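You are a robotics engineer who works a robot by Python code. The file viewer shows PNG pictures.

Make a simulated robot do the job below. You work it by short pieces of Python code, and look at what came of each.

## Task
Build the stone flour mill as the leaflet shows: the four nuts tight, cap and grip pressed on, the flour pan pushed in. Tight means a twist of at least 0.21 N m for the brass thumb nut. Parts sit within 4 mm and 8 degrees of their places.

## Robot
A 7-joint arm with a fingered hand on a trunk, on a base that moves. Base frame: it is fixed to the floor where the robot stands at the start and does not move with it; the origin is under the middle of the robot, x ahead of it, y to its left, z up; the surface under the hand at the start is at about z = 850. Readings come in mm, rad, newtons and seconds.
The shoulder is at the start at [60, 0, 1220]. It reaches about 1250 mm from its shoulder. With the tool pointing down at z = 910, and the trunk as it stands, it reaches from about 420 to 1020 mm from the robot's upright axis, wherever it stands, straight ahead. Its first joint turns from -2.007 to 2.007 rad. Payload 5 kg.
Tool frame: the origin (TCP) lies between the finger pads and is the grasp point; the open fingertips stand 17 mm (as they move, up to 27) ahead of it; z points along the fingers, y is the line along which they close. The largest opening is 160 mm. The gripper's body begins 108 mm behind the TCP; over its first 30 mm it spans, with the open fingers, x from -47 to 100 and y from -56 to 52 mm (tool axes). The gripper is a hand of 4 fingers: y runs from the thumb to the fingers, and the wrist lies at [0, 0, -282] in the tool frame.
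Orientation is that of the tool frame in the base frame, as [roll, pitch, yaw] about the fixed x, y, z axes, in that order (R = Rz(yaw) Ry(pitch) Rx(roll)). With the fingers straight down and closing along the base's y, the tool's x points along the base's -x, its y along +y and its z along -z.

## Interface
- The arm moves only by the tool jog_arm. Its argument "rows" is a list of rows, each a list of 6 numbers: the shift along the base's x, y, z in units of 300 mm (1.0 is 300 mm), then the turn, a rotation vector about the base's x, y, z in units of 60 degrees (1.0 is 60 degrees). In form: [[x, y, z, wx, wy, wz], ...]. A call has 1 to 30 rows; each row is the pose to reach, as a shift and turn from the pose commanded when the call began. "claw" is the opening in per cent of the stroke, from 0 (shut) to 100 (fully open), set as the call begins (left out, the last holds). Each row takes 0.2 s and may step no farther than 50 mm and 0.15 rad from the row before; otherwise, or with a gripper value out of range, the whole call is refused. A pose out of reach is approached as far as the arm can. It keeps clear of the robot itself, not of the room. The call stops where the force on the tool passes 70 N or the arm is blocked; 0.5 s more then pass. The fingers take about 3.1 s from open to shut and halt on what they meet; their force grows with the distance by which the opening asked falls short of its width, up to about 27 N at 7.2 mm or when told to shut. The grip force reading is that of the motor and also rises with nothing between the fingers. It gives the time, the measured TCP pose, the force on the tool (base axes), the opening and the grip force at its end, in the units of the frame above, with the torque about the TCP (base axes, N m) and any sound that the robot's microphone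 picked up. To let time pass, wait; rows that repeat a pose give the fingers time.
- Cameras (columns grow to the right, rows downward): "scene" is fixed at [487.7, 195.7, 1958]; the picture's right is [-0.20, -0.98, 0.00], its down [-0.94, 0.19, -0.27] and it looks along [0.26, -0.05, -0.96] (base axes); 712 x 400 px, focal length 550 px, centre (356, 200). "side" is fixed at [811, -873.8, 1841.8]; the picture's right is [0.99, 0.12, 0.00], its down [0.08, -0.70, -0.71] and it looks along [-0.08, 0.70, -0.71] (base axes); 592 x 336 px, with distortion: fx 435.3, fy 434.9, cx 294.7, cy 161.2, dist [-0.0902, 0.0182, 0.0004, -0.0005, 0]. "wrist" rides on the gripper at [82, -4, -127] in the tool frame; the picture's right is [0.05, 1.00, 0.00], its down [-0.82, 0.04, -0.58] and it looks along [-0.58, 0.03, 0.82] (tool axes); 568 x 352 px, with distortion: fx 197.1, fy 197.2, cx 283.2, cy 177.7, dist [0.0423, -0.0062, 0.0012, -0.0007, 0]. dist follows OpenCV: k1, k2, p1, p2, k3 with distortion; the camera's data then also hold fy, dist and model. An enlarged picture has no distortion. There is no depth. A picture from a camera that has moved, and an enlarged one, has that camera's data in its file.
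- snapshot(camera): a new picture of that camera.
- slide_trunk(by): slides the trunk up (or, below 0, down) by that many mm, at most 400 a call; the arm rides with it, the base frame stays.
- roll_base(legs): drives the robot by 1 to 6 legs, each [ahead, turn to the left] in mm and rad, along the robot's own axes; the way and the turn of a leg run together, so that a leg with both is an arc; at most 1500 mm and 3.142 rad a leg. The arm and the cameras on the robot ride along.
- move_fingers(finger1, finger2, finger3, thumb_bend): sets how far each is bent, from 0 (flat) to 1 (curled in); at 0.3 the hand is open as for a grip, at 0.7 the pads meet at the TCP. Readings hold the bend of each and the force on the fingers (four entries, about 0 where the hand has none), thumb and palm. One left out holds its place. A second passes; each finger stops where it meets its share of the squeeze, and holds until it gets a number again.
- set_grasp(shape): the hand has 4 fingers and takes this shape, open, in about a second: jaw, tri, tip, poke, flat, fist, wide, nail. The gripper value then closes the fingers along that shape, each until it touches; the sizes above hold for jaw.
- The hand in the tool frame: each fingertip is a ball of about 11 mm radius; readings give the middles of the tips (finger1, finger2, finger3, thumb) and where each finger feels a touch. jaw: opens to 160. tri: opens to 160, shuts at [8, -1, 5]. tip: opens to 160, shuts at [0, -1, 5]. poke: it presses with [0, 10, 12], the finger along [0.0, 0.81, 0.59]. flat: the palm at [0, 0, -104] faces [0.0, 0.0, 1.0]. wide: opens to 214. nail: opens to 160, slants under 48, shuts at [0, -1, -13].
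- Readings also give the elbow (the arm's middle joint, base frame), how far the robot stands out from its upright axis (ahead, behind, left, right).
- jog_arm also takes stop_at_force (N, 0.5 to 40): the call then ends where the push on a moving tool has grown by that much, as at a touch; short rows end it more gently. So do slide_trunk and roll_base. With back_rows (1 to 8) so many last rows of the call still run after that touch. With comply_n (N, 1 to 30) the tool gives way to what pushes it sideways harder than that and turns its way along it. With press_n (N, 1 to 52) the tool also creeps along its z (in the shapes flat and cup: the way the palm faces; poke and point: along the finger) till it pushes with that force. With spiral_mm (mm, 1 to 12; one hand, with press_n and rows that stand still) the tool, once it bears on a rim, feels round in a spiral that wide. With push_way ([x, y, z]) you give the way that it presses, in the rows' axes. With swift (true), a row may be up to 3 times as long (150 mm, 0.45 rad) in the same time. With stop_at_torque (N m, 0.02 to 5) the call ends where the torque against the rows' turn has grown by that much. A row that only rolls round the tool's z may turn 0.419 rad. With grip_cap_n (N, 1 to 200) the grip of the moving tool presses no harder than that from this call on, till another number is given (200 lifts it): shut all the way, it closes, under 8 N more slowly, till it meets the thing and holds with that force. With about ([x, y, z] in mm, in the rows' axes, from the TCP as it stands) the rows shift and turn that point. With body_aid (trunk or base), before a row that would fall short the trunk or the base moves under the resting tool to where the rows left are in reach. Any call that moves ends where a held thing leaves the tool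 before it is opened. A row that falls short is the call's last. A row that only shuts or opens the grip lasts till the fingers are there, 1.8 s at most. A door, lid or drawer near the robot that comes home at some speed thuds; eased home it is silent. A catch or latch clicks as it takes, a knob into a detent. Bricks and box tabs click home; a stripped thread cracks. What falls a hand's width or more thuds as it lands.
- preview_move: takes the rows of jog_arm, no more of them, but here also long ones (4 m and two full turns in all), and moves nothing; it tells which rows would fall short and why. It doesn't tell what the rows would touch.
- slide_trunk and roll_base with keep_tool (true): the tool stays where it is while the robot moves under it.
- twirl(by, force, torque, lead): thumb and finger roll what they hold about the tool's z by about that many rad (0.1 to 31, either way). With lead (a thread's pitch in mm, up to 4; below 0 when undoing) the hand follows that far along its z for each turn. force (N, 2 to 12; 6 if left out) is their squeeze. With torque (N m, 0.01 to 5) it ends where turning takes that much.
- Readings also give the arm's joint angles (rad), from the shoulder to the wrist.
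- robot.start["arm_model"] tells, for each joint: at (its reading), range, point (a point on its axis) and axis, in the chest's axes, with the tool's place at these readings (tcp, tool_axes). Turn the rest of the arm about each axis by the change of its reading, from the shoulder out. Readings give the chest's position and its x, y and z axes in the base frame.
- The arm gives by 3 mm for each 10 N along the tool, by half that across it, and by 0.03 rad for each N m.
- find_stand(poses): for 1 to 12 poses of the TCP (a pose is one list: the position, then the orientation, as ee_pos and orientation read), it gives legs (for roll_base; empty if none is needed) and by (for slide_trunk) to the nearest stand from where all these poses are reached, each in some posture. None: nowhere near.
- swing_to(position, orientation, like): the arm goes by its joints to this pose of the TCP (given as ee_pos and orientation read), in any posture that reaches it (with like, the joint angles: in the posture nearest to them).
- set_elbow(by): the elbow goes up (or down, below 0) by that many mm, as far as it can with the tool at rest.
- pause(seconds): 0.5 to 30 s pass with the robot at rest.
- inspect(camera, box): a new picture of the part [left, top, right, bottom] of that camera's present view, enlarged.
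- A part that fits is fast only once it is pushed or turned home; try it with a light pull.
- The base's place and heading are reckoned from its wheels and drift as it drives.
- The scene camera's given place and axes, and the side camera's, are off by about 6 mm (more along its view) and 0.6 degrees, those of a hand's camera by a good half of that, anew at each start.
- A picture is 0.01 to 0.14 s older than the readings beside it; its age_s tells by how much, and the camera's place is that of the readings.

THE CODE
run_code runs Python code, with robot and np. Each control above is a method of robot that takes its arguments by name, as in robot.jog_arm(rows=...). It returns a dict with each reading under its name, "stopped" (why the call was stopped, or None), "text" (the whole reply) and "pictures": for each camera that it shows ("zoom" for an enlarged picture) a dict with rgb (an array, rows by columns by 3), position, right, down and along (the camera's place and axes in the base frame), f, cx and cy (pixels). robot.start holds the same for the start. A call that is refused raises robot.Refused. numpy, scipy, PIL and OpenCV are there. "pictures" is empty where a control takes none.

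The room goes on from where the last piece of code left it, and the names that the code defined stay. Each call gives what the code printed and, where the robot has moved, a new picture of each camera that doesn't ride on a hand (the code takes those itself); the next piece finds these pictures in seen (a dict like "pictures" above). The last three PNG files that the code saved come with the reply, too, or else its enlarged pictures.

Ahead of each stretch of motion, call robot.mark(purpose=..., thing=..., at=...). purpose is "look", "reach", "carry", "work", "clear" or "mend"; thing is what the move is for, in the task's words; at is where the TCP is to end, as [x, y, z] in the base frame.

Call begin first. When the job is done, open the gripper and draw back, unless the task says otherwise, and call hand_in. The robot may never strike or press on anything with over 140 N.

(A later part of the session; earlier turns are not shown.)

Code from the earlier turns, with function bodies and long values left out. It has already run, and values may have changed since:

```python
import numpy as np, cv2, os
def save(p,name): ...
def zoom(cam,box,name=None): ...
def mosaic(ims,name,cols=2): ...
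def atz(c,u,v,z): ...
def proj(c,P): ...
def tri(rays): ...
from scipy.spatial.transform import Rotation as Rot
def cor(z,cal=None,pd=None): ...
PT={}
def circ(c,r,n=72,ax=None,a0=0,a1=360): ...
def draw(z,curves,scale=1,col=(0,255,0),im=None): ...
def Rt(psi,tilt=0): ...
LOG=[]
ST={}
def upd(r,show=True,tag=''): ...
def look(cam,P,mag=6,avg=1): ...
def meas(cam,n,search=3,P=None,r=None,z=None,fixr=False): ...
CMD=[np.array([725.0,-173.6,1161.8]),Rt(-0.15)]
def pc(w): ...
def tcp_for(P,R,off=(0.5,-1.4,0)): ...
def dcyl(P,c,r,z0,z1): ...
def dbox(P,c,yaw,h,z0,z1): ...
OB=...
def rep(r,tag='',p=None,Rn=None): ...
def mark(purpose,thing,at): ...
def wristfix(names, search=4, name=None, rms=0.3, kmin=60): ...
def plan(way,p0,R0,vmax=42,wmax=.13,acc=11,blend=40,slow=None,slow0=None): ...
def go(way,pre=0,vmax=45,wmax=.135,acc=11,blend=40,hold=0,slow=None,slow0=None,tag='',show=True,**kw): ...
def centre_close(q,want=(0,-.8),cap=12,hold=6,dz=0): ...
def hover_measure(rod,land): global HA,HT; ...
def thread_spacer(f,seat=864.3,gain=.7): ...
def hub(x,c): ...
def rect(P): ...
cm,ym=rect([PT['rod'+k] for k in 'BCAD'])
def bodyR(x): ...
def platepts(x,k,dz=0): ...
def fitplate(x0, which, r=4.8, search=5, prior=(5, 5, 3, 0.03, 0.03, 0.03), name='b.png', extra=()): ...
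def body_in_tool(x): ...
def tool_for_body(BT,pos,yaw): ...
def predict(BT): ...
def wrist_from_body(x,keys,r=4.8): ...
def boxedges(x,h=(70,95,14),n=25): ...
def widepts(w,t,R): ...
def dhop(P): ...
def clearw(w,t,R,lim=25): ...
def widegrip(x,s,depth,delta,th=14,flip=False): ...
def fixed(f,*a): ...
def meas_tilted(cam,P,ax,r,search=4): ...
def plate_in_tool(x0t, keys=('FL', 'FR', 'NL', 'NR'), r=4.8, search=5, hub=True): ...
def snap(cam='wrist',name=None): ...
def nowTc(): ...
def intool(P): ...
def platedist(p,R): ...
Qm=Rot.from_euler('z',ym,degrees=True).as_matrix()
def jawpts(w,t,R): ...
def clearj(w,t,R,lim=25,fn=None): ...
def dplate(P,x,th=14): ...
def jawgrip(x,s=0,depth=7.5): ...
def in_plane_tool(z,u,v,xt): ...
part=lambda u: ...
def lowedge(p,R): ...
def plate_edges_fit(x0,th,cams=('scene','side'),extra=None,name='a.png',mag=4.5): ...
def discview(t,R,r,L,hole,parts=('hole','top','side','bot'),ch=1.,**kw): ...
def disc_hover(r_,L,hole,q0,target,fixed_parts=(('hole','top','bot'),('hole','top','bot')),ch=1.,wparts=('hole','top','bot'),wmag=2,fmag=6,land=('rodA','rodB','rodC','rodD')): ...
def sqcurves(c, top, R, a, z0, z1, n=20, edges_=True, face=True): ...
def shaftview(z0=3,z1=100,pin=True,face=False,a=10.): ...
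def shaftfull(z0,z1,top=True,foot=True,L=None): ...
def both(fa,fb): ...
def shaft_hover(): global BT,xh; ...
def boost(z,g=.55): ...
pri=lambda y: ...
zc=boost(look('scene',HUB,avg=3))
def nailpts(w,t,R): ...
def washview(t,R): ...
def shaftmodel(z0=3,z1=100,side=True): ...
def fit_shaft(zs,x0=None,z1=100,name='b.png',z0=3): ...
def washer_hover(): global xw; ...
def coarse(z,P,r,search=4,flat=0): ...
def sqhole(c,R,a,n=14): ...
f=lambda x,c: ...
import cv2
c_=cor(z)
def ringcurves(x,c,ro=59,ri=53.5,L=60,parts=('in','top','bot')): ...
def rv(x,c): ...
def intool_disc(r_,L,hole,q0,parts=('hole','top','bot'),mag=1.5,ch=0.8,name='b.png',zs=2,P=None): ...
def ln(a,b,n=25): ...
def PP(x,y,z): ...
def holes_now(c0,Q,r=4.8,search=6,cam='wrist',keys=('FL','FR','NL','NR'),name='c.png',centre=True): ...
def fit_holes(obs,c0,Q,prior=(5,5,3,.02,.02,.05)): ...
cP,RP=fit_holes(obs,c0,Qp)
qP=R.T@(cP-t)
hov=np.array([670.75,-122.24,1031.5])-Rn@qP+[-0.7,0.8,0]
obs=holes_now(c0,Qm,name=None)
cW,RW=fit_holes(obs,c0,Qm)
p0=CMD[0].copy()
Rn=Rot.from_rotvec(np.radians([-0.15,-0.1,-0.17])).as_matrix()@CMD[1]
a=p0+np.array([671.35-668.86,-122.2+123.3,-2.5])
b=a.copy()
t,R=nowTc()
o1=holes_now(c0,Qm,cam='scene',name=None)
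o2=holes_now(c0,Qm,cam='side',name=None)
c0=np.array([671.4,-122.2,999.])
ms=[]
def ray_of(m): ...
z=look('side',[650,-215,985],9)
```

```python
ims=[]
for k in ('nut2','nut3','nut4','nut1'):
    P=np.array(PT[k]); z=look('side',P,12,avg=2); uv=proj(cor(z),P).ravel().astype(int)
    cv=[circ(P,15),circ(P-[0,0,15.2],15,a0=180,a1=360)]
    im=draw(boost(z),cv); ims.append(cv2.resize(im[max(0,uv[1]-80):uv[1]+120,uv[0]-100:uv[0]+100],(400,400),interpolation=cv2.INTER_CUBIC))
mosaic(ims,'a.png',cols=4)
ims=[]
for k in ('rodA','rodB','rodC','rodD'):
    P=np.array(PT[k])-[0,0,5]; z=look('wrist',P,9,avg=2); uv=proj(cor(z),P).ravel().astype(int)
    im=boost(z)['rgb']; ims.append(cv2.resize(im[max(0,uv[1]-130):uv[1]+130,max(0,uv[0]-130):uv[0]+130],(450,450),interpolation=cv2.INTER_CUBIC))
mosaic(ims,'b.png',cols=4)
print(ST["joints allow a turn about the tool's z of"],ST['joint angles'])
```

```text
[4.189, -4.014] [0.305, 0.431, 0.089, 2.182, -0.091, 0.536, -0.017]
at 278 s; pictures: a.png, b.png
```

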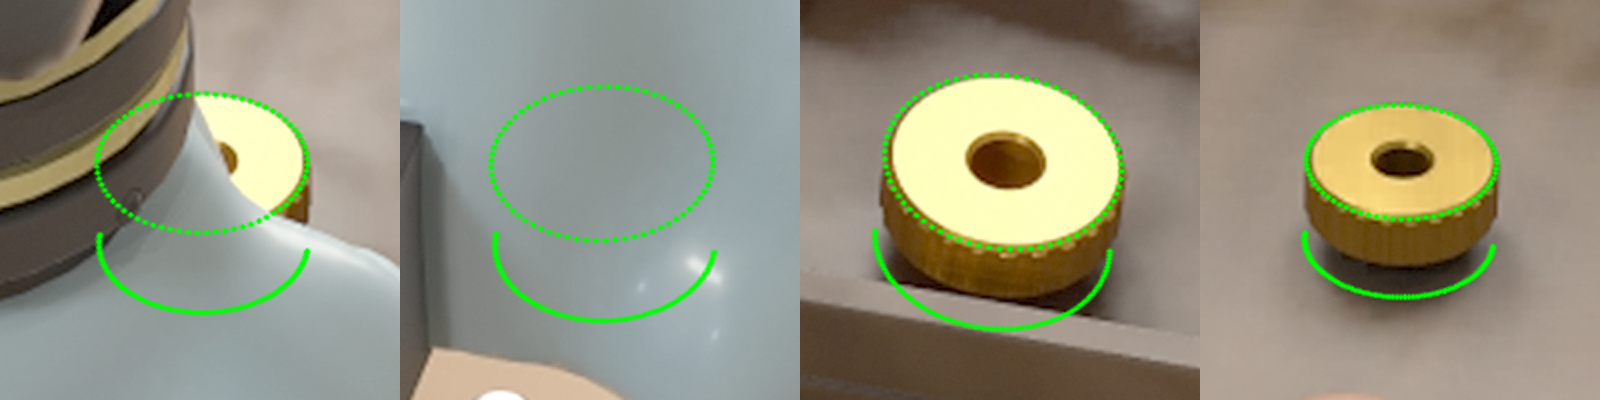

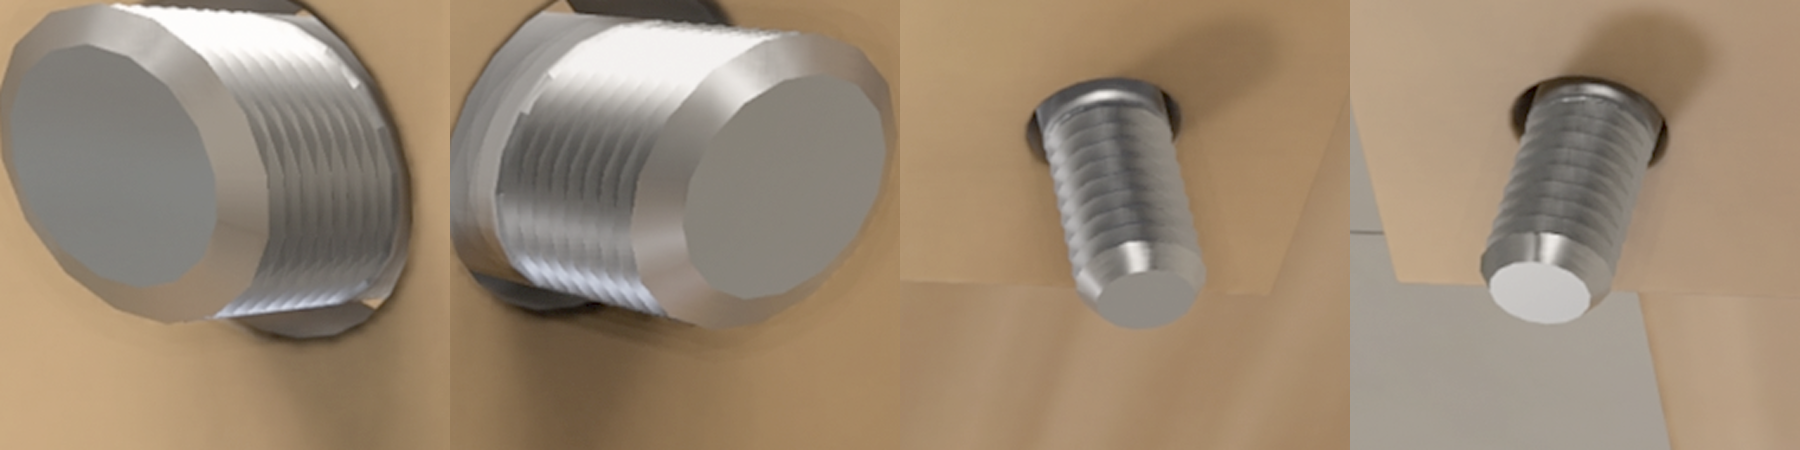

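```python
for l in LOG:
    if l.get('shape') in ('tip','nail') and 'fingertips' in l:
        print(l['clock'],l['shape'],l['grip_width'],l['grip_force'],round(l['ee_pos'][2],1),l['fingertips'],[x for x in (l.get('touch') or []) if x] )
print(robot.start['arm_model'])
```

```text
159.7 0.1 1161.7 [[29.7, 123.1, -14.6], [0.5, 90.5, 7.5], [-29.6, 122.8, -14.5], [0.0, -92.5, 3.8]] []
6.4 tip 46.2 0.1 972.6 [[29.7, 124.4, -15.1], [0.6, 32.6, 6.3], [-29.7, 124.3, -15.2], [0.5, -35.9, 4.6]] []
7.8 tip 46.3 0.0 910.4 [[29.7, 124.4, -15.1], [0.6, 32.6, 6.3], [-29.7, 124.3, -15.2], [0.5, -35.9, 4.6]] []
11.8 tip 37.5 0.0 920.9 [[30.1, 122.8, -12.7], [-0.5, 29.3, 5.8], [-29.4, 123.2, -12.7], [-0.1, -31.8, 3.6]] []
14.3 tip 37.5 0.1 878.3 [[30.1, 122.8, -12.7], [-0.5, 29.3, 5.8], [-29.4, 123.2, -12.7], [-0.1, -31.8, 3.6]] []
15.5 tip 17.3 7.7 878.2 [[30.1, 122.1, -11.6], [-0.3, 18.5, 6.3], [-29.6, 122.1, -12.1], [-0.3, -24.7, 3.7]] [[0.5, 10.5, 9.4], [6.2, -24.8, 16.2]]
17.0 tip 18.3 14.2 880.6 [[31.1, 105.5, -0.8], [-0.1, 16.1, 6.3], [-29.6, 99.9, 1.4], [-0.2, -24.5, 3.4]] [[34.0, 104.9, 8.0], [-0.3, 7.5, 5.8], [-0.1, -13.5, 4.7]]
18.9 tip 18.0 6.5 944.7 [[30.2, 95.5, 5.5], [0.7, 16.7, 6.1], [-30.4, 93.9, 4.8], [-0.2, -24.5, 3.4]] [[-0.4, 9.4, 7.0], [-0.1, -13.7, 4.9]]
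23.5 tip 18.1 6.4 1078.2 [[29.0, 93.6, 5.2], [0.7, 16.7, 6.1], [-30.4, 93.9, 4.8], [-0.2, -24.5, 3.4]] [[0.2, 10.1, 6.3], [0.2, -13.4, 5.5]]
25.0 tip 17.8 6.5 1058.5 [[29.0, 93.6, 5.2], [0.7, 16.7, 6.1], [-30.4, 93.9, 4.8], [-0.2, -24.5, 3.4]] [[0.4, 9.4, 6.0], [-0.1, -14.1, 5.7]]
27.0 tip 17.8 6.6 1028.0 [[29.0, 93.6, 5.2], [0.7, 16.7, 6.1], [-30.4, 93.9, 4.8], [-0.2, -24.5, 3.4]] [[-0.2, 9.5, 7.0], [-0.1, -14.2, 4.5]]
29.5 tip 18.6 10.2 907.8 [[30.3, 94.5, 5.2], [0.7, 16.7, 6.1], [-30.0, 95.1, 4.6], [-0.2, -24.5, 3.4]] [[-0.3, 9.1, 6.2], [0.4, -14.2, 5.1]]
33.4 tip 63.1 0.0 1057.5 [[29.8, 122.8, -14.8], [-0.1, 41.8, 5.7], [-29.7, 121.6, -12.8], [0.8, -45.0, 3.5]] []
38.5 tip 63.4 0.1 964.5 [[29.8, 122.8, -14.8], [-0.1, 41.8, 5.7], [-29.7, 121.6, -12.8], [0.8, -45.0, 3.5]] []
40.2 tip 63.4 0.0 909.3 [[29.8, 122.8, -14.8], [-0.1, 41.8, 5.7], [-29.7, 121.6, -12.8], [0.8, -45.0, 3.5]] []
42.1 tip 19.8 4.1 909.6 [[29.8, 122.8, -14.8], [0.9, 21.5, 6.8], [-29.2, 120.7, -11.5], [0.1, -25.0, 4.3]] [[-0.3, 10.6, 7.0], [-1.7, -12.7, 3.8]]
47.4 tip 20.4 11.8 1068.3 [[29.2, 94.6, 4.1], [0.8, 19.5, 6.5], [-30.2, 95.4, 3.6], [-0.2, -22.6, 4.0]] [[0.1, 10.8, 5.6], [-1.3, -13.5, 4.4]]
49.4 tip 20.5 12.0 1039.6 [[29.2, 94.6, 4.1], [0.8, 19.5, 6.5], [-30.2, 95.4, 3.6], [-0.2, -22.6, 4.0]] [[0.1, 11.3, 5.7], [-1.3, -12.5, 4.0]]
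51.6 tip 20.4 9.8 914.3 [[29.2, 94.6, 4.1], [0.8, 19.5, 6.5], [-30.5, 95.3, 4.5], [-0.2, -22.6, 4.0]] [[0.9, 10.9, 5.9], [-1.1, -12.6, 4.2]]
55.0 tip 59.4 0.0 1038.6 [[29.8, 122.8, -13.5], [-0.6, 39.2, 7.7], [-29.8, 124.7, -14.7], [0.6, -43.2, 3.7]] []
60.0 tip 59.4 0.0 909.2 [[29.8, 122.8, -13.5], [-0.6, 39.2, 7.7], [-29.8, 124.7, -14.7], [0.6, -43.2, 3.7]] []
61.8 tip 18.1 8.5 909.1 [[29.8, 122.8, -13.5], [0.8, 19.7, 6.9], [-29.8, 124.7, -14.7], [0.1, -23.9, 3.8]] [[1.8, 11.6, 6.6], [0.7, -13.2, 4.2]]
66.4 tip 20.7 11.7 1068.3 [[29.7, 97.2, 3.4], [0.5, 18.5, 6.5], [-29.2, 98.8, 2.8], [-0.3, -23.5, 2.7]] [[1.5, 9.8, 4.8], [1.1, -12.1, 4.0]]
68.2 tip 20.6 12.4 1038.4 [[29.7, 97.2, 3.4], [0.5, 18.5, 6.5], [-29.2, 98.8, 2.8], [-0.3, -23.5, 2.7]] [[2.6, 9.7, 4.8], [1.1, -13.2, 3.8]]
70.3 tip 19.6 12.0 914.0 [[30.4, 96.4, 3.1], [0.5, 18.5, 6.5], [-29.2, 98.8, 2.8], [-0.3, -22.1, 2.9]] [[2.4, 11.2, 5.1], [0.8, -11.9, 3.8]]
73.7 tip 54.9 0.0 1040.3 [[30.5, 123.3, -13.9], [-0.3, 38.0, 6.7], [-30.6, 124.6, -14.4], [0.9, -40.4, 3.9]] []
78.3 tip 54.9 0.0 907.4 [[30.5, 123.3, -13.9], [-0.3, 38.0, 6.7], [-30.6, 124.6, -14.4], [0.9, -40.4, 3.9]] []
81.8 tip 20.5 10.9 907.6 [[30.7, 108.6, -0.9], [0.7, 15.7, 5.2], [-30.2, 98.0, 4.5], [-0.1, -24.1, 3.5]] [[1.1, 8.7, 4.7], [-1.2, -14.5, 2.9]]
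86.4 tip 19.1 11.9 1067.5 [[30.7, 108.6, -0.9], [0.6, 16.0, 5.6], [-30.0, 96.3, 4.3], [-0.1, -24.1, 3.5]] [[1.1, 8.3, 6.2], [-1.3, -13.7, 4.0]]
88.2 tip 19.1 11.8 1037.8 [[30.7, 108.6, -0.9], [0.6, 16.0, 5.6], [-30.0, 96.3, 4.3], [-0.1, -24.1, 3.5]] [[0.7, 8.8, 5.6], [-0.6, -14.2, 4.4]]
90.2 tip 18.9 11.8 914.2 [[30.7, 108.6, -0.9], [0.6, 16.0, 5.6], [-30.0, 96.3, 4.3], [-0.1, -24.1, 3.5]] [[0.6, 8.9, 4.9], [-0.7, -13.8, 3.2]]
93.7 tip 49.7 0.0 1039.6 [[30.1, 124.3, -14.7], [-0.3, 35.6, 7.1], [-29.9, 118.9, -9.8], [0.2, -37.8, 3.3]] []
98.4 tip 49.7 0.0 903.6 [[30.1, 124.3, -14.7], [-0.3, 35.6, 7.1], [-29.7, 124.9, -14.8], [0.2, -37.8, 3.3]] []
100.0 tip 50.3 0.0 900.5 [[30.1, 124.3, -14.7], [-0.4, 34.5, 6.3], [-29.7, 124.9, -14.8], [0.2, -37.8, 3.3]] [[-1.3, 34.6, 18.5]]
102.5 tip 24.8 27.2 901.2 [[29.6, 110.0, -2.4], [0.1, 21.3, 6.6], [-30.0, 110.8, -4.1], [0.0, -23.5, 3.1]] [[0.8, 15.5, 5.9], [1.3, -15.4, 6.7]]
104.2 tip 24.7 27.4 920.9 [[30.0, 95.2, 4.5], [0.1, 21.3, 6.6], [-30.2, 97.9, 2.4], [0.0, -23.5, 3.1]] [[0.7, 15.2, 6.1], [1.8, -13.9, 5.4]]
108.4 tip 4.3 0.1 1088.4 [[29.8, 124.7, -14.9], [0.0, 11.0, 6.7], [-29.8, 124.3, -14.2], [-0.5, -16.0, 3.7]] []
175.9 tip 160.1 0.0 1048.3 [[29.7, 123.3, -12.8], [0.3, 91.5, 6.5], [-29.9, 122.2, -13.1], [-0.1, -91.7, 4.5]] []
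180.3 tip 50.8 0.1 958.6 [[30.1, 125.0, -15.6], [0.1, 35.2, 5.9], [-30.2, 125.1, -14.4], [-0.7, -38.2, 2.7]] []
182.6 tip 7.6 15.6 958.2 [[30.1, 124.0, -13.9], [0.4, 11.3, 5.9], [-30.0, 123.4, -13.6], [-0.1, -18.6, 3.9]] [[-0.8, 1.5, 5.4], [-0.1, -7.9, 3.9]]
184.2 tip 6.7 16.0 1003.4 [[29.5, 99.6, 2.5], [0.2, 10.2, 6.2], [-29.8, 98.7, 4.1], [0.6, -16.2, 2.7]] [[0.0, 1.9, 5.9], [-0.2, -7.4, 4.0]]
187.8 tip 6.7 15.6 1051.3 [[29.5, 99.6, 2.5], [0.2, 10.2, 6.2], [-29.8, 98.7, 4.1], [0.6, -16.2, 2.7]] [[-0.2, 3.2, 5.9], [0.1, -6.9, 4.1]]
190.3 tip 7.0 15.7 1030.4 [[29.5, 99.6, 2.5], [0.2, 10.2, 6.2], [-29.8, 98.7, 4.1], [0.6, -16.2, 2.7]] [[-0.7, 2.7, 5.1], [-0.1, -6.9, 4.0]]
194.0 tip 50.5 0.1 1103.4 [[30.6, 124.4, -14.8], [-0.6, 34.4, 5.3], [-30.0, 123.4, -15.1], [0.0, -38.4, 3.8]] []
194.9 nail 159.6 0.1 1103.2 [[30.6, 124.4, -14.8], [-0.4, 88.6, 7.5], [-30.0, 123.4, -15.1], [0.1, -89.0, 6.2]] []
198.6 nail 34.7 0.1 964.1 [[30.3, 123.4, -12.5], [0.0, 27.6, -11.7], [-29.7, 124.0, -14.3], [-0.2, -30.4, -13.8]] []
202.0 nail 35.5 0.0 931.1 [[30.3, 123.4, -12.5], [0.0, 27.6, -11.7], [-30.4, 125.0, -15.1], [0.5, -30.2, -14.3]] []
203.5 nail 35.5 0.0 872.0 [[30.3, 123.4, -12.5], [0.0, 27.6, -11.7], [-30.4, 125.0, -15.1], [0.5, -30.2, -14.3]] []
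205.7 nail 36.2 0.1 855.5 [[30.3, 123.4, -12.5], [0.0, 27.6, -11.7], [-30.4, 125.0, -15.1], [0.5, -30.2, -14.3]] [[5.9, 22.1, -1.2], [-0.6, -31.2, -0.8]]
207.4 nail 18.3 4.8 857.3 [[29.7, 109.2, -3.2], [0.0, 17.5, -12.7], [-30.1, 117.4, -9.3], [-0.1, -24.7, -14.1]] [[30.3, 109.7, 6.9], [-1.1, 9.9, -8.3], [-30.0, 117.4, -0.3], [0.6, -14.8, -8.2]]
208.8 nail 15.9 5.1 888.2 [[29.7, 105.6, -0.1], [0.0, 16.9, -12.2], [-30.1, 99.7, 1.7], [-0.3, -22.9, -14.9]] [[-1.5, 10.3, -3.5], [0.6, -14.0, -3.1]]
213.7 nail 15.9 4.9 1072.2 [[29.7, 105.6, -0.1], [0.0, 16.9, -12.2], [-30.1, 99.7, 1.7], [-0.9, -21.6, -14.3]] [[-1.0, 10.2, -3.1], [0.2, -14.5, -2.2]]
215.8 nail 15.5 4.4 1047.1 [[29.7, 105.6, -0.1], [0.0, 16.9, -12.2], [-30.1, 99.7, 1.7], [-0.9, -21.6, -14.3]] [[-0.9, 9.2, -2.8], [0.3, -13.2, -2.5]]
217.5 nail 15.3 5.0 972.1 [[29.7, 105.6, -0.1], [0.0, 16.9, -12.2], [-30.1, 99.7, 1.7], [0.0, -23.2, -13.9]] [[-1.0, 10.2, -2.3], [0.3, -14.2, -2.8]]
221.5 nail 63.3 0.1 1097.5 [[30.0, 124.7, -14.7], [0.6, 43.4, -0.5], [-30.3, 125.7, -15.3], [-0.1, -43.2, -1.7]] []
{'at': [0.60563, 0.31102, 0.36076, 1.91969, -0.13369, 0.93393, -1.75179], 'range': [[-1.95477, 1.95477], [-0.31416, 2.70526], [-2.56563, 2.56563], [0.03491, 2.56563], [-2.86234, 2.86234], [-2.00713, 2.00713], [-3.00197, 3.00197]], 'point': [[59.9, 0.0, -99.9], [59.9, 0.0, 0.1], [97.6, -26.1, 142.7], [225.8, -96.3, 463.0], [366.4, -127.9, 409.7], [614.3, -173.1, 223.5], [614.3, -173.0, 153.5]], 'axis': [[0.0001, 0.0, -1.0], [0.5693, 0.8222, 0.0], [0.2515, -0.1742, 0.9521], [0.2564, 0.9605, 0.108], [0.791, -0.1443, -0.5945], [0.18, 0.9837, 0.0008], [0.0003, 0.0007, -1.0]], 'slides': [False, False, False, False, False, False, False], 'tcp': [614.4, -172.9, -58.3], 'tool_axes': [[-1.0, 0.0, -0.0003], [0.0, 1.0, 0.0007], [0.0003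, 0.0007, -1.0]]}
at 278 s; pictures: none, as the robot has not moved
```

```python
s=snap('scene')
z=zoom('scene',[350,85,425,175],'a.png')
for uv in [(391,107),(275,115),(276,162),(336,110),(339,158)]:
    print(uv,np.round(atz(cor(s),uv[0],uv[1],870),1))
import dis
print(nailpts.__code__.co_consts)
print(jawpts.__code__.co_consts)
print(np.round(nailpts(40,np.zeros(3),np.eye(3))[:40],1) if not isinstance(nailpts(40,np.zeros(3),np.eye(3)),tuple) else [np.shape(a) for a in nailpts(40,np.zeros(3),np.eye(3))])
```

```text
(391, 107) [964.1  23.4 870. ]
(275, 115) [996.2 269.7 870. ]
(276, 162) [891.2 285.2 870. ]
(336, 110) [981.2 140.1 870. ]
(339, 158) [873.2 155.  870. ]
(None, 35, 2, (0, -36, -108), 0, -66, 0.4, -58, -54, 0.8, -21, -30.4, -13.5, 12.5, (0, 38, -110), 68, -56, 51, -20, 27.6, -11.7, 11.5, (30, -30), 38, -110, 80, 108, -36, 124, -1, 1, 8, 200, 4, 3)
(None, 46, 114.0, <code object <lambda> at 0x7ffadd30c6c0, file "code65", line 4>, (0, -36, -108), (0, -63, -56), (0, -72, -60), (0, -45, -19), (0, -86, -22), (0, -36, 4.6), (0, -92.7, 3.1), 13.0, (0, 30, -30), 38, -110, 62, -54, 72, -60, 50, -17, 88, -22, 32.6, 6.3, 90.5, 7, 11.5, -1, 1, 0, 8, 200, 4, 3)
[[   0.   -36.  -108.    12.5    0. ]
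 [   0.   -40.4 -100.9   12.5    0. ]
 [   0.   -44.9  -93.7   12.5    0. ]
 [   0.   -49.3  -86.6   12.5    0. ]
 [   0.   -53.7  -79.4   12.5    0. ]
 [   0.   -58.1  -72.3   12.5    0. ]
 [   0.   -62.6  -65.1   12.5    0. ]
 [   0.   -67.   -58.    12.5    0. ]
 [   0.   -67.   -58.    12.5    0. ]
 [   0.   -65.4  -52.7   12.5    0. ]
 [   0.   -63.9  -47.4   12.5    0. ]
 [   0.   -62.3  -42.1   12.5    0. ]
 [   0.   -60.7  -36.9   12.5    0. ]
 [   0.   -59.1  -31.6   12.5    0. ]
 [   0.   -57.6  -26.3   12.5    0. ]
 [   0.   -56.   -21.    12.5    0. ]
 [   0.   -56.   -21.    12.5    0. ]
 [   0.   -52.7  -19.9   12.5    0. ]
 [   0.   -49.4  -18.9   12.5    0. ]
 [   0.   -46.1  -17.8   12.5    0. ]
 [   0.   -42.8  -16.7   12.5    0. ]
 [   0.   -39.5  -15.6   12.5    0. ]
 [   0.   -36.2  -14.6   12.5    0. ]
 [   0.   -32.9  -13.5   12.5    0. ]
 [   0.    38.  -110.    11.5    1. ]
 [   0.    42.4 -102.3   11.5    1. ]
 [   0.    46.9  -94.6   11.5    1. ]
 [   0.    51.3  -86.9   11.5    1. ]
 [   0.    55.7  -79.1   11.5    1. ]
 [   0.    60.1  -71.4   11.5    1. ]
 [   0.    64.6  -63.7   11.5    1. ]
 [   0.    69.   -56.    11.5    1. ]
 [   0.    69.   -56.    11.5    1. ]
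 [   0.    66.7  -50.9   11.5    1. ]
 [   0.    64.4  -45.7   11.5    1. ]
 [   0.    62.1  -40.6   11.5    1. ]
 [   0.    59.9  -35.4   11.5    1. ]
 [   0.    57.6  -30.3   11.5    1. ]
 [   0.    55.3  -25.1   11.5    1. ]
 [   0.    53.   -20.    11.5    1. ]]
at 278 s; pictures: a.png
```

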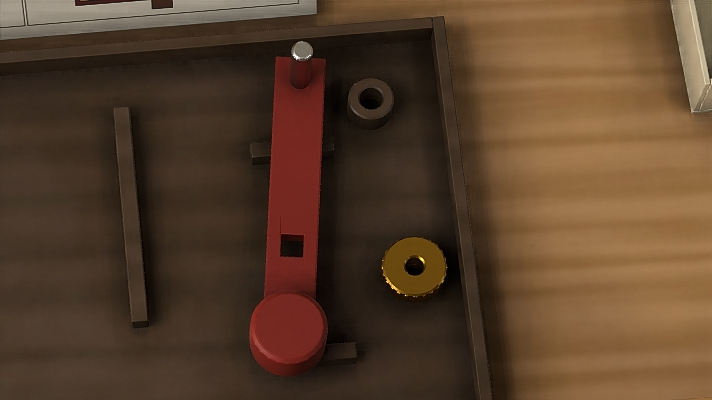

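```python
zc=zoom('scene',[350,85,425,175]); c_=cor(zc)
pts={'pin':(302,50,909),'hole':(292,245,877),'knob':(287,327,891),'stand':(371,99,875),'supA1':(250,147,866),'supA2':(334,144,866),'supB':(356,347,866),'endL':(276,58,877),'endR':(326,59,877),'bL':(266,290,877),'bR':(316,290,877)}
K={k:atz(c_,*v).ravel() for k,v in pts.items()}
for k,v in K.items(): print(k,np.round(v,1))
for k in ('ring','run','p2'): OB.pop(k,None)
dcr=K['pin'][:2]-K['knob'][:2]; ycr=np.degrees(np.arctan2(dcr[1],dcr[0])); print('crank yaw',ycr,np.linalg.norm(dcr))
test=OB['crank'](np.array([[900,74,900.]])); print(test)
OB['stand']=fixed(dcyl,K['stand'][:2],11,858,877)
OB['supA']=fixed(dbox,(K['supA1'][:2]+K['supA2'][:2])/2,-6.6,(4,20),858,867)
OB['supB']=fixed(dbox,K['supB'][:2]+20*np.array([0.115,0.993]),-6.6,(4,20),858,867)
OB['sup3']=fixed(dbox,np.array([927.2,147.5]),-6.6,(55,4),858,869)
OB['mill']=fixed(dbox,np.array([671.2,-122.2]),ym,(70,95),851,998.6)
OB['shaft']=fixed(dcyl,np.array([670.8,-122.4]),7,950,1069.6)
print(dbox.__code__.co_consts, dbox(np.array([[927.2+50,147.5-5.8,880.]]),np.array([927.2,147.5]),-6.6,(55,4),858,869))
def best_yaw(P,w,z,skip,psis,fn=nailpts):
    out=[]
    for psi in psis:
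        R=Rt(psi); t=tcp_for([P[0],P[1],z],R,off=(0,-1.4,0))
        cl=clearj(w,t,R,lim=40,fn=fn); cl={k:v for k,v in cl.items() if k not in skip}
        m=min([v[0] for v in cl.values()]+[40]); kk=min(cl,key=lambda k:cl[k][0]) if cl else ''
        out.append((psi,m,kk,cl.get(kk,(0,0))[1]))
    return out
for n in ('nut4','nut3','nut2','nut1'):
    print(n,[(p,m,k,i) for p,m,k,i in best_yaw(PT[n],42,857,[n],range(-270,91,15))])
```

```text
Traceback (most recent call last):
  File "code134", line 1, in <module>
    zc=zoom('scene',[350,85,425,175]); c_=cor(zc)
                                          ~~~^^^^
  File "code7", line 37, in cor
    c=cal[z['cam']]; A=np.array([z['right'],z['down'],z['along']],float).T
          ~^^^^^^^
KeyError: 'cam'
at 278 s; pictures: 975_zoom.png
```

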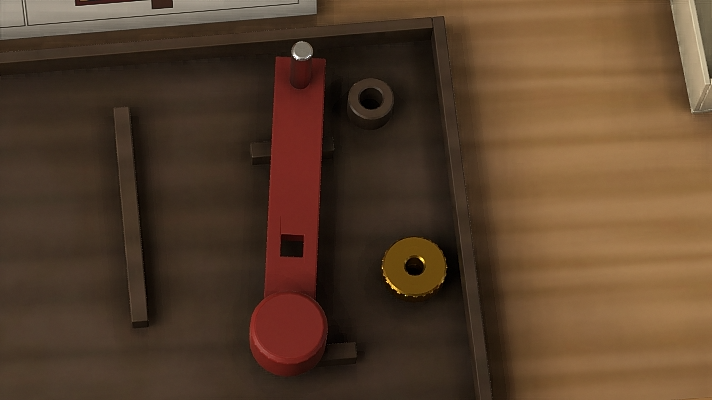

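```python
zc=zoom('scene',[350,85,425,175]); zc['cam']='scene'; c_=cor(zc)
pts={'pin':(302,50,909),'hole':(292,245,877),'knob':(287,327,891),'stand':(371,99,875),'supA1':(250,147,866),'supA2':(334,144,866),'supB':(356,347,866),'endL':(276,58,877),'endR':(326,59,877),'bL':(266,290,877),'bR':(316,290,877)}
K={k:np.ravel(atz(c_,*v)) for k,v in pts.items()}
for k,v in K.items(): print(k,np.round(v,1))
for k in ('ring','run','p2'): OB.pop(k,None)
dcr=K['pin'][:2]-K['knob'][:2]; ycr=np.degrees(np.arctan2(dcr[1],dcr[0])); print('crank yaw',ycr,np.linalg.norm(dcr))
test=OB['crank'](np.array([[900,74,900.]])); print(test)
OB['stand']=fixed(dcyl,K['stand'][:2],11,858,877)
OB['supA']=fixed(dbox,(K['supA1'][:2]+K['supA2'][:2])/2,-6.6,(4,20),858,867)
OB['supB']=fixed(dbox,K['supB'][:2]+20*np.array([0.115,0.993]),-6.6,(4,20),858,867)
OB['sup3']=fixed(dbox,np.array([927.2,147.5]),-6.6,(55,4),858,869)
OB['mill']=fixed(dbox,np.array([671.2,-122.2]),ym,(70,95),851,998.6)
OB['shaft']=fixed(dcyl,np.array([670.8,-122.4]),7,950,1069.6)
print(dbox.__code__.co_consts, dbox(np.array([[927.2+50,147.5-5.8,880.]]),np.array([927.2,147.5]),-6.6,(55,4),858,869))
def best_yaw(P,w,z,skip,psis,fn=nailpts):
    out=[]
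    for psi in psis:
        R=Rt(psi); t=tcp_for([P[0],P[1],z],R,off=(0,-1.4,0))
        cl=clearj(w,t,R,lim=40,fn=fn); cl={k:v for k,v in cl.items() if k not in skip}
        m=min([v[0] for v in cl.values()]+[40]); kk=min(cl,key=lambda k:cl[k][0]) if cl else ''
        out.append((psi,m,kk,cl.get(kk,(0,0))[1]))
    return out
for n in ('nut4','nut3','nut2','nut1'):
    print(n,[(p,m,k,i) for p,m,k,i in best_yaw(PT[n],42,857,[n],range(-270,91,15))])
```

```text
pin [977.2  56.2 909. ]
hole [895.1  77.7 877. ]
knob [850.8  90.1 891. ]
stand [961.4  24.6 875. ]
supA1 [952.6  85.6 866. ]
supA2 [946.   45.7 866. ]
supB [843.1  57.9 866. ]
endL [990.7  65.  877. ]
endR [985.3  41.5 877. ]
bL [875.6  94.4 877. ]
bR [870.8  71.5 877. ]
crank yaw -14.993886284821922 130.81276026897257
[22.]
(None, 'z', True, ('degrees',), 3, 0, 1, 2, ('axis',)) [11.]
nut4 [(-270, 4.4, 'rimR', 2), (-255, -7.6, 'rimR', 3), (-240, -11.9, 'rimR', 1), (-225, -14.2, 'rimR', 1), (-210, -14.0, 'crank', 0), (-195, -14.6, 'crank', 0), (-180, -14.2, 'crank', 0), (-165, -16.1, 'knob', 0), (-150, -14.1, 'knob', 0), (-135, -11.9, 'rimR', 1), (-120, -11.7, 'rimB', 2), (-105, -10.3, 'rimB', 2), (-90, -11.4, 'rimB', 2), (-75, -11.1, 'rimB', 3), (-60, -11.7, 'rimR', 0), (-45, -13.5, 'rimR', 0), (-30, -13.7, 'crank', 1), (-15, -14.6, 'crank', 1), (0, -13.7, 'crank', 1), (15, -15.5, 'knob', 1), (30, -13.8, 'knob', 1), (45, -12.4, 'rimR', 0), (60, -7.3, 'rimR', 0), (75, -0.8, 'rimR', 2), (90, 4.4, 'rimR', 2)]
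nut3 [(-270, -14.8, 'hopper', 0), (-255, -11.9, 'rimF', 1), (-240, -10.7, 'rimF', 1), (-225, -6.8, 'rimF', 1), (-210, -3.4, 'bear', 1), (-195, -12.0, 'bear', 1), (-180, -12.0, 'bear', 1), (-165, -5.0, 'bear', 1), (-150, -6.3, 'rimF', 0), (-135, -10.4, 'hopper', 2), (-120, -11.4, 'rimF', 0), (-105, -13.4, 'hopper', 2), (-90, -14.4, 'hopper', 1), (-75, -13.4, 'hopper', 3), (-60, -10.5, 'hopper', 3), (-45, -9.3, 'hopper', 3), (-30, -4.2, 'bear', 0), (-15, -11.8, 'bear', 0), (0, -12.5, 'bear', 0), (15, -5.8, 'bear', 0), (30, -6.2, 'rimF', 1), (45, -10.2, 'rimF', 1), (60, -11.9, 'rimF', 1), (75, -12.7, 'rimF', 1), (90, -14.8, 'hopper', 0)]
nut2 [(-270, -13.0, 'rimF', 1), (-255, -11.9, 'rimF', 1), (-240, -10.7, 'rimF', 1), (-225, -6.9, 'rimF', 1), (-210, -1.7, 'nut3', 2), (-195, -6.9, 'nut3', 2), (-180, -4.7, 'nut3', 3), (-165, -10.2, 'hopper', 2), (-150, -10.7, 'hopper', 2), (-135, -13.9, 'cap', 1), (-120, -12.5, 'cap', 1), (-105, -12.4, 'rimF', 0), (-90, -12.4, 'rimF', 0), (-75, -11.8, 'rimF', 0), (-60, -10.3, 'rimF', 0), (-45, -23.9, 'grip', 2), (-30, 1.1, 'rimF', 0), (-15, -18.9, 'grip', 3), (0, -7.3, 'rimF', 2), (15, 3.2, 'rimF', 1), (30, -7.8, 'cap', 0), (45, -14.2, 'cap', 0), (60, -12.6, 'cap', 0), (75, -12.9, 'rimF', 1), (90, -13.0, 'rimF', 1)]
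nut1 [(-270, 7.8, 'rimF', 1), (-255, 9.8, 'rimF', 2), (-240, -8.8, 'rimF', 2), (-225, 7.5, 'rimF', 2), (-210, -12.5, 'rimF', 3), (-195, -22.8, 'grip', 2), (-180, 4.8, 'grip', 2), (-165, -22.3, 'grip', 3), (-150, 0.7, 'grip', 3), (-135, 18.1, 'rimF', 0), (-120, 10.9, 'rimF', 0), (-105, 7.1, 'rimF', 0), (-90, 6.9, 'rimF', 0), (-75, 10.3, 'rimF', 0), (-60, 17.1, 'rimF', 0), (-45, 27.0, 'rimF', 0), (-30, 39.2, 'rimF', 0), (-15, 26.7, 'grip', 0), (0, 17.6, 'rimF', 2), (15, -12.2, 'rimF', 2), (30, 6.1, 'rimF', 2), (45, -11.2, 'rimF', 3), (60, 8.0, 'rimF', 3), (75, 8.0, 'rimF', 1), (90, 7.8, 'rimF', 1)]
at 278 s; pictures: 976_zoom.png
```

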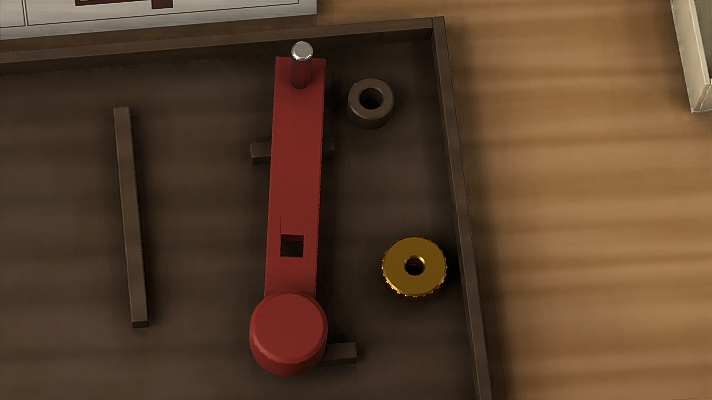

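```python
J0=jawpts(42,np.zeros(3),np.eye(3)); N0=nailpts(42,np.zeros(3),np.eye(3))
print(J0.shape,N0.shape,np.unique(J0[:,4]),np.unique(N0[:,4]))
for i in (0,1,2): print(i,np.round(J0[J0[:,4]==i][[0,7,15,23]],1).tolist())
print(np.round(N0[N0[:,4]==2][[0,7,15,23]],1).tolist())
for i in np.unique(J0[:,4])[4:]: print(i,np.round(J0[J0[:,4]==i].min(0),1),np.round(J0[J0[:,4]==i].max(0),1))
def tippts(w,t,R,relaxed=True,opened=True):
    J=jawpts(w,np.zeros(3),np.eye(3)); N=nailpts(w,np.zeros(3),np.eye(3))
    A=[J[(J[:,4]<=1)|(J[:,4]>=4)]]
    if opened: A.append(N[(N[:,4]==2)|(N[:,4]==3)])
    if relaxed:
        J2=jawpts(169,np.zeros(3),np.eye(3)); J2=J2[(J2[:,4]==2)|(J2[:,4]==3)].copy(); J2[:,2]-=1.5; J2[:,4]+=10; A.append(J2)
        if opened:
            M=(J2+N[(N[:,4]==2)|(N[:,4]==3)])/2; M[:,4]=J2[:,4]; M[:,2]+=1.5; A.append(M)
    A=np.vstack(A); A[:,:3]=t+A[:,:3]@R.T
    return A
for n in ('nut4','nut3','nut2','nut1'):
    print(n,[(p,m,k,i) for p,m,k,i in best_yaw(PT[n],42,877,[n],range(-270,91,10),fn=tippts) if m>-4])
```

```text
(120, 5) (120, 5) [0. 1. 2. 3. 4. 5. 6. 7.] [0. 1. 2. 3. 4. 5. 6. 7.]
0 [[0.0, -36.0, -108.0, 13.0, 0.0], [0.0, -62.7, -55.9, 13.0, 0.0], [0.0, -43.6, -18.9, 13.0, 0.0], [0.0, -34.0, 4.7, 13.0, 0.0]]
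1 [[0.0, 38.0, -110.0, 11.5, 1.0], [0.0, 61.6, -53.8, 11.5, 1.0], [0.0, 48.7, -16.8, 11.5, 1.0], [0.0, 30.6, 6.3, 11.5, 1.0]]
2 [[30.0, 38.0, -110.0, 11.5, 2.0], [30.0, 61.6, -53.8, 11.5, 2.0], [30.0, 48.7, -16.8, 11.5, 2.0], [30.0, 30.6, 6.3, 11.5, 2.0]]
[[30.0, 38.0, -110.0, 11.5, 2.0], [30.0, 80.0, -66.0, 11.5, 2.0], [30.0, 108.0, -36.0, 11.5, 2.0], [30.0, 124.0, -13.5, 11.5, 2.0]]
4.0 [ -35.  -40. -150.   18.    4.] [  35.   40. -122.   18.    4.]
5.0 [  60.   -4. -140.   16.    5.] [  88.   -4. -136.   18.    5.]
6.0 [ -52.    0. -145.   22.    6.] [ -52.    0. -145.   22.    6.]
7.0 [   0.    0. -282.   40.    7.] [   0.    0. -190.   70.    7.]
nut4 [(-270, 1.2, 'rimR', 12), (-260, -1.8, 'mill', 2), (-120, -2.7, 'rimR', 1), (90, 1.2, 'rimR', 12)]
nut3 [(40, -2.3, 'rimF', 1)]
nut2 [(-30, 2.4, 'grip', 3), (10, 4.8, 'rimF', 12), (20, 2.2, 'rimF', 13), (40, -3.6, 'cap', 0)]
nut1 [(-270, 1.5, 'rimF', 12), (-240, -3.2, 'rimF', 12), (-230, -2.8, 'rimF', 13), (-180, 4.8, 'grip', 12), (-150, 0.7, 'grip', 13), (-140, 16.9, 'grip', 13), (-130, 30.9, 'rimF', 0), (-120, 28.0, 'rimF', 0), (-110, 26.0, 'rimF', 0), (-100, 25.1, 'rimF', 0), (-90, 25.3, 'rimF', 0), (-80, 26.5, 'rimF', 0), (-70, 28.8, 'rimF', 0), (-60, 32.1, 'rimF', 0), (-50, 36.3, 'rimF', 0), (-40, 36.7, 'sill', 2), (-30, 33.5, 'sill', 2), (-20, 32.9, 'sill', 2), (-10, 34.3, 'grip', 0), (0, 20.3, 'rimF', 12), (10, 3.7, 'rimF', 12), (40, -0.1, 'rimF', 12), (50, -3.5, 'rimF', 13), (70, -3.9, 'rimF', 13), (80, 3.7, 'rimF', 13), (90, 1.5, 'rimF', 12)]
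at 278 s; pictures: none, as the robot has not moved
```

```python
fo=lambda w,t,R: tippts(w,t,R,relaxed=False)
for n,sk in (('nut4',[]),('nut3',['nut2']),('nut2',[]),('nut1',[])):
    print(n,[(p,m,k,i) for p,m,k,i in best_yaw(PT[n],39,877,[n]+sk,range(-270,91,5),fn=fo) if m>1.5 and (n!='nut1' or p%30==0)])
for n in 'ABCD':
    print(n,[(p,m,k,i) for p,m,k,i in best_yaw(PT['rod'+n],45,1014.5,['rod'+n,'mill'],range(-270,91,15),fn=tippts) if m<25])
```

```text
nut4 [(-270, 3.8, 'hopper', 3), (-265, 4.2, 'rimR', 1), (-110, 3.2, 'rimR', 1), (-105, 6.0, 'rimR', 1), (-100, 7.5, 'rimB', 2), (-95, 5.9, 'cpin', 2), (90, 3.8, 'hopper', 3)]
nut3 [(-225, 1.8, 'rimF', 1), (-220, 4.1, 'rimF', 1), (-215, 4.1, 'bear', 1), (-155, 4.5, 'mill', 3), (-150, 2.3, 'rimF', 0), (-40, 3.8, 'rimF', 0), (-35, 3.8, 'bear', 0), (20, 2.9, 'bear', 0), (25, 5.0, 'rimF', 1), (30, 2.6, 'rimF', 1)]
nut2 [(-225, 1.6, 'rimF', 1), (-220, 3.9, 'rimF', 1), (-215, 6.4, 'rimF', 1), (-210, 9.1, 'rimF', 1), (-205, 6.6, 'nut3', 2), (-200, 5.8, 'nut3', 2), (-195, 6.6, 'nut3', 2), (-190, 7.5, 'rimF', 3), (-185, 2.2, 'hopper', 2), (-30, 2.4, 'grip', 3), (-5, 1.6, 'grip', 3), (0, 8.0, 'rimF', 2), (5, 12.5, 'rimF', 2), (10, 10.6, 'cap', 0), (15, 7.8, 'cap', 0), (20, 5.2, 'cap', 0), (25, 2.7, 'cap', 0)]
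nut1 [(-270, 21.6, 'rimF', 1), (-240, 7.8, 'rimF', 2), (-210, 6.4, 'grip', 2), (-180, 4.9, 'grip', 2), (-150, 5.1, 'grip', 3), (-120, 29.0, 'rimF', 0), (-90, 26.4, 'rimF', 0), (-60, 33.0, 'rimF', 0), (-30, 33.5, 'sill', 2), (0, 23.3, 'rimF', 2), (30, 15.7, 'rimF', 2), (60, 19.0, 'rimF', 3), (90, 21.6, 'rimF', 1)]
A [(-210, 23.6, 'rodD', 2), (-195, 16.1, 'shaft', 12), (-180, -4.9, 'shaft', 12), (-165, -8.6, 'shaft', 2), (-150, 6.8, 'shaft', 13), (-135, -17.7, 'shaft', 13), (-120, -2.5, 'rodB', 12), (-105, 1.8, 'rodB', 12), (-90, 1.3, 'rodB', 13), (-75, -2.1, 'rodB', 13), (-60, 22.8, 'rodB', 13), (15, 17.6, 'shaft', 0), (30, 14.1, 'shaft', 0), (45, 21.4, 'shaft', 0)]
B [(-270, 1.3, 'rodA', 13), (-255, -2.1, 'rodA', 13), (-240, -16.5, 'shaft', 12), (-225, 8.1, 'shaft', 12), (-210, -10.1, 'shaft', 13), (-195, -3.4, 'shaft', 13), (-180, 17.6, 'shaft', 13), (-165, 24.0, 'rodC', 3), (-60, 21.3, 'shaft', 0), (-45, 14.6, 'shaft', 0), (-30, 18.7, 'shaft', 0), (45, 22.3, 'rodA', 12), (60, -2.5, 'rodA', 12), (75, 1.8, 'rodA', 12), (90, 1.3, 'rodA', 13)]
C [(-270, 1.3, 'rodD', 13), (-255, -2.1, 'rodD', 13), (-240, 22.8, 'rodD', 13), (-165, 18.2, 'shaft', 0), (-150, 14.2, 'shaft', 0), (-135, 20.9, 'shaft', 0), (-30, 23.7, 'rodB', 2), (-15, 17.3, 'shaft', 12), (0, -3.7, 'shaft', 12), (15, -9.9, 'shaft', 12), (30, 8.1, 'shaft', 13), (45, -16.5, 'shaft', 13), (60, -2.5, 'rodD', 12), (75, 1.8, 'rodD', 12), (90, 1.3, 'rodD', 13)]
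D [(-240, 20.5, 'shaft', 0), (-225, 13.5, 'shaft', 0), (-210, 17.4, 'shaft', 0), (-135, 22.3, 'rodC', 12), (-120, -2.5, 'rodC', 12), (-105, 1.8, 'rodC', 12), (-90, 1.3, 'rodC', 13), (-75, -2.1, 'rodC', 13), (-60, -16.7, 'shaft', 12), (-45, 7.6, 'shaft', 12), (-30, -9.3, 'shaft', 13), (-15, -4.5, 'shaft', 13), (0, 16.5, 'shaft', 13), (15, 24.0, 'rodA', 3)]
at 278 s; pictures: none, as the robot has not moved
```

```python
p0=CMD[0].copy(); Rq=CMD[1].copy()
mark('clear','upper plate',[p0[0],p0[1],1060])
r=go([(p0+[0,0,3],None),(np.array([p0[0],p0[1],1062.]),None)],pre=3,claw=100,slow0=(12,8),blend=2)
Rn1=Rt(-125)
tg=tcp_for([PT['nut1'][0],PT['nut1'][1],885.],Rn1,off=(0,-2.0,0))+[0,1,0]
mark('reach','thumb nut',[tg[0],tg[1],877])
r=robot.set_grasp(shape='tip'); upd(r,False); rep(r)
r=go([(np.array([685,-20,1062.]),None),(np.array([tg[0],tg[1],945.]),Rn1),(tg,None)],claw=pc(44),blend=50,slow=(30,14),hold=1)
snap('wrist','a.png')
xq=intool_disc(15,9.5,(4.6,0.4),intool(np.array(PT['nut1'])),mag=5,ch=0.6)
print(ST['fingertips'])
ms=[meas(cam,'C',4,P=np.array([670.9,-121.9,998.6]),r=22.6,z=look(cam,[670.9,-121.9,998.6],6)) for cam in ('side','scene')]
print([(np.round(m['x'],2),m['k']) for m in ms])
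```

```text
t281.6 p[672.2, -118.8, 1061.5] psi -97.6 F[-0.1, -0.6, 0.1] T[0.01, 0.03, 0.01] w159.8 g0.0 ff[0.0, 0.0, 0.1, 0.1, 0.0, 0.0] err[ 0.2  1.6 -0.5] [-0.38 -0.22  0.24] 
 t282.5 p[672.3, -118.7, 1061.4] psi -97.6 F[-0.4, 0.6, 0.2] T[-0.02, -0.01, 0.0] w159.8 g0.0 ff[0.1, 0.0, 0.1, 0.0, 0.1, 0.1] 
 t286.6 p[719.2, 444.7, 883.7] psi -124.7 F[-0.1, 0.0, 0.0] T[0.01, 0.0, 0.02] w43.0 g0.1 ff[0.0, 0.0, 0.1, 0.1, 0.0, 0.0] err[-1.3 -0.4 -1.3] [-0.24  0.06  0.29] 
in tool [-0.5  -0.74 11.56] [-1.33 -0.18] e 0.37 112
[[30.1, 124.6, -14.6], [0.6, 32.0, 6.9], [-30.0, 123.6, -15.5], [-0.1, -35.0, 4.0]]
[(array([ 670.88, -121.73,  998.6 ,   22.71]), 66), (array([ 670.93, -121.59,  998.6 ,   22.66]), 69)]
at 287 s; pictures: scene, side, a.png, b.png
```

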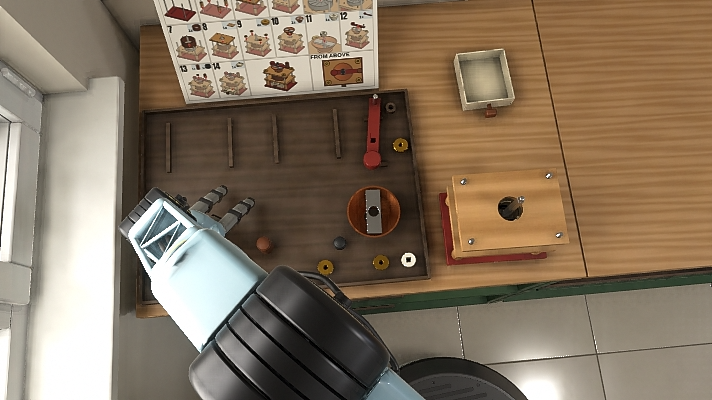

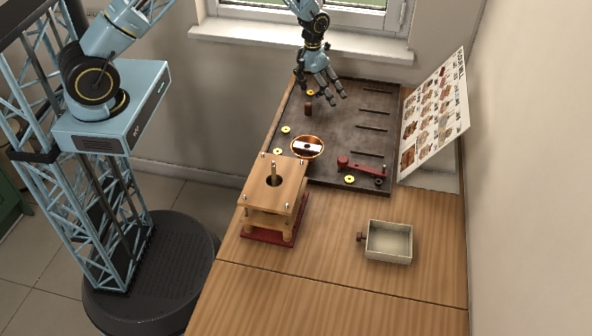

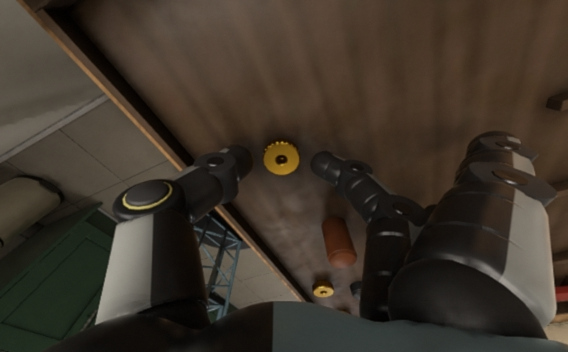

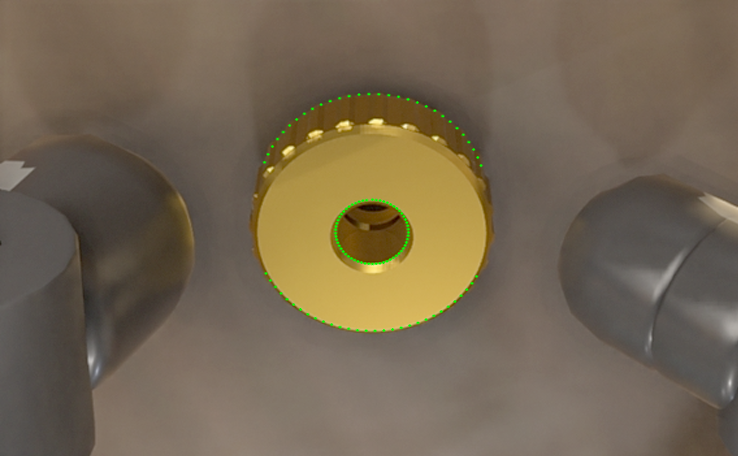

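```python
RODS={}
for n in 'ABCD':
    P=np.array(PT['rod'+n]); ms=[meas(cam,n,2.5,P=P,r=3,z=look(cam,P,8,avg=2)) for cam in ('scene','side')]
    X=tri([ray_of(m) for m in ms]); print(n,np.round(X[0]-P,2),np.round(X[1],2),[(np.round(m['x']-[*P,0],2).tolist(),m['k']) for m in ms])
t,R=nowTc(); print(t,intool(np.array(PT['nut1'])))
d=R@np.array([xq[0]-0,xq[1]+2.0,0]); d[2]=0
r=go([(CMD[0]+d+[0,0,-7.0],None)],vmax=4,acc=3,stop_at_force=3)
snap('wrist')
xq=intool_disc(15,9.5,(4.6,0.4),[0,-2,4.5],mag=5,ch=0.6)
```

```text
A [-0.18  0.04 -0.35] [0.08 0.08] [([-0.16, 0.15, 0.0, 2.96], 56), ([-0.17, -0.33, 0.0, 2.99], 72)]
B [-0.01  0.09 -0.05] [0.16 0.16] [([0.13, 0.14, 0.0, 3.15], 66), ([-0.16, -0.04, 0.0, 3.06], 72)]
C [-0.09  0.03 -0.34] [0.12 0.12] [([-0.05, 0.21, 0.0, 3.01], 64), ([-0.16, -0.28, 0.0, 2.99], 72)]
D [-0.18  0.09 -0.33] [0.11 0.11] [([-0.12, 0.26, 0.0, 2.95], 61), ([-0.2, -0.21, 0.0, 2.89], 69)]
[719.71 444.62 884.9 ] [ 0.12 -1.07 11.71]
 t287.7 p[720.8, 444.6, 876.6] psi -124.7 F[-0.2, -0.4, 0.7] T[0.01, 0.01, -0.01] w43.0 g0.0 ff[0.0, 0.0, 0.0, 0.1, 0.1, 0.0] err[-0.5  0.6 -1.4] [-0.24  0.06  0.29] 
in tool [-0.78 -3.29  5.07] [-1.49 -0.72] e 0.39 112
at 288 s; pictures: scene, side, b.png
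```

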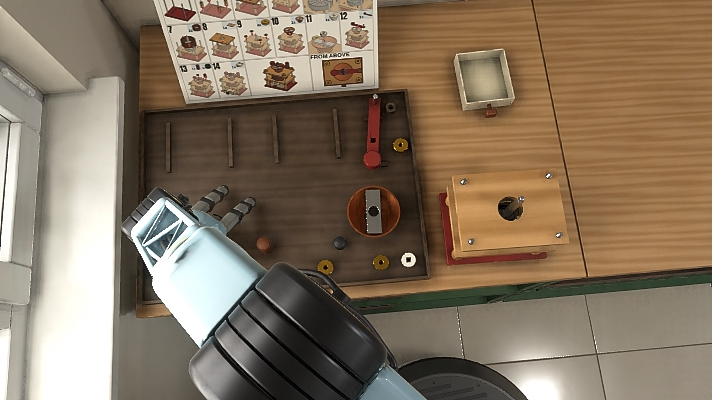

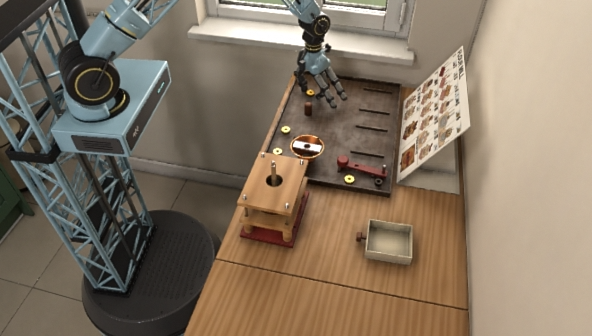

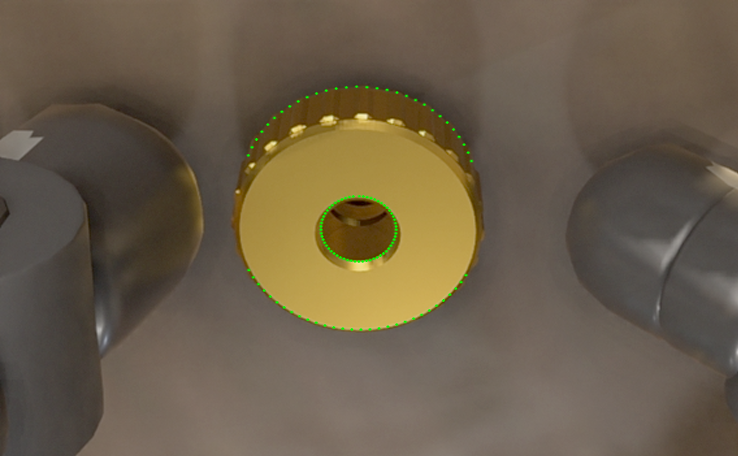

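```python
def pinch_lift(q,want=(0,-2.0),dz=0,cap=10,nh=5,lift=(3,9,18,30,42),**kw):
    R=CMD[1]; d=R@np.array([q[0]-want[0],q[1]-want[1],0]); d[2]=dz
    rows=[np.r_[d/300,0,0,0].tolist()]*nh+[np.r_[(d+[0,0,h])/300,0,0,0].tolist() for h in lift]
    r=robot.jog_arm(rows=rows,claw=0,grip_cap_n=cap,**kw); upd(r,False)
    if not r['stopped']: CMD[0]=CMD[0]+d+[0,0,lift[-1]]
    else: CMD[0]=np.array(r['ee_pos'],float)
    rep(r); return r
r=pinch_lift([-0.5,-3.3],dz=-1.5,cap=10)
print(ST['fingertips'])
snap('wrist','a.png')
xq=intool_disc(15,9.5,(4.6,0.4),[0,-2,3.5],mag=5,ch=0.6)
```

```text
t290.2 p[720.0, 442.9, 916.0] psi -124.7 F[0.3, -0.7, -1.2] T[0.01, -0.03, -0.02] w25.1 g10.6 ff[0.0, 8.5, 0.0, 0.0, 8.8, 0.0] touch: [-, [-2.5, 14.0, 5.1], -, [0.0, -15.9, 3.6]]
[[29.3, 99.3, 3.4], [0.2, 21.2, 5.6], [-29.8, 95.2, 4.0], [-0.2, -25.6, 4.1]]
in tool [-1.31 -0.7   4.05] [-1.19 -0.66] e 0.48 113
at 290 s; pictures: scene, side, a.png, b.png
```

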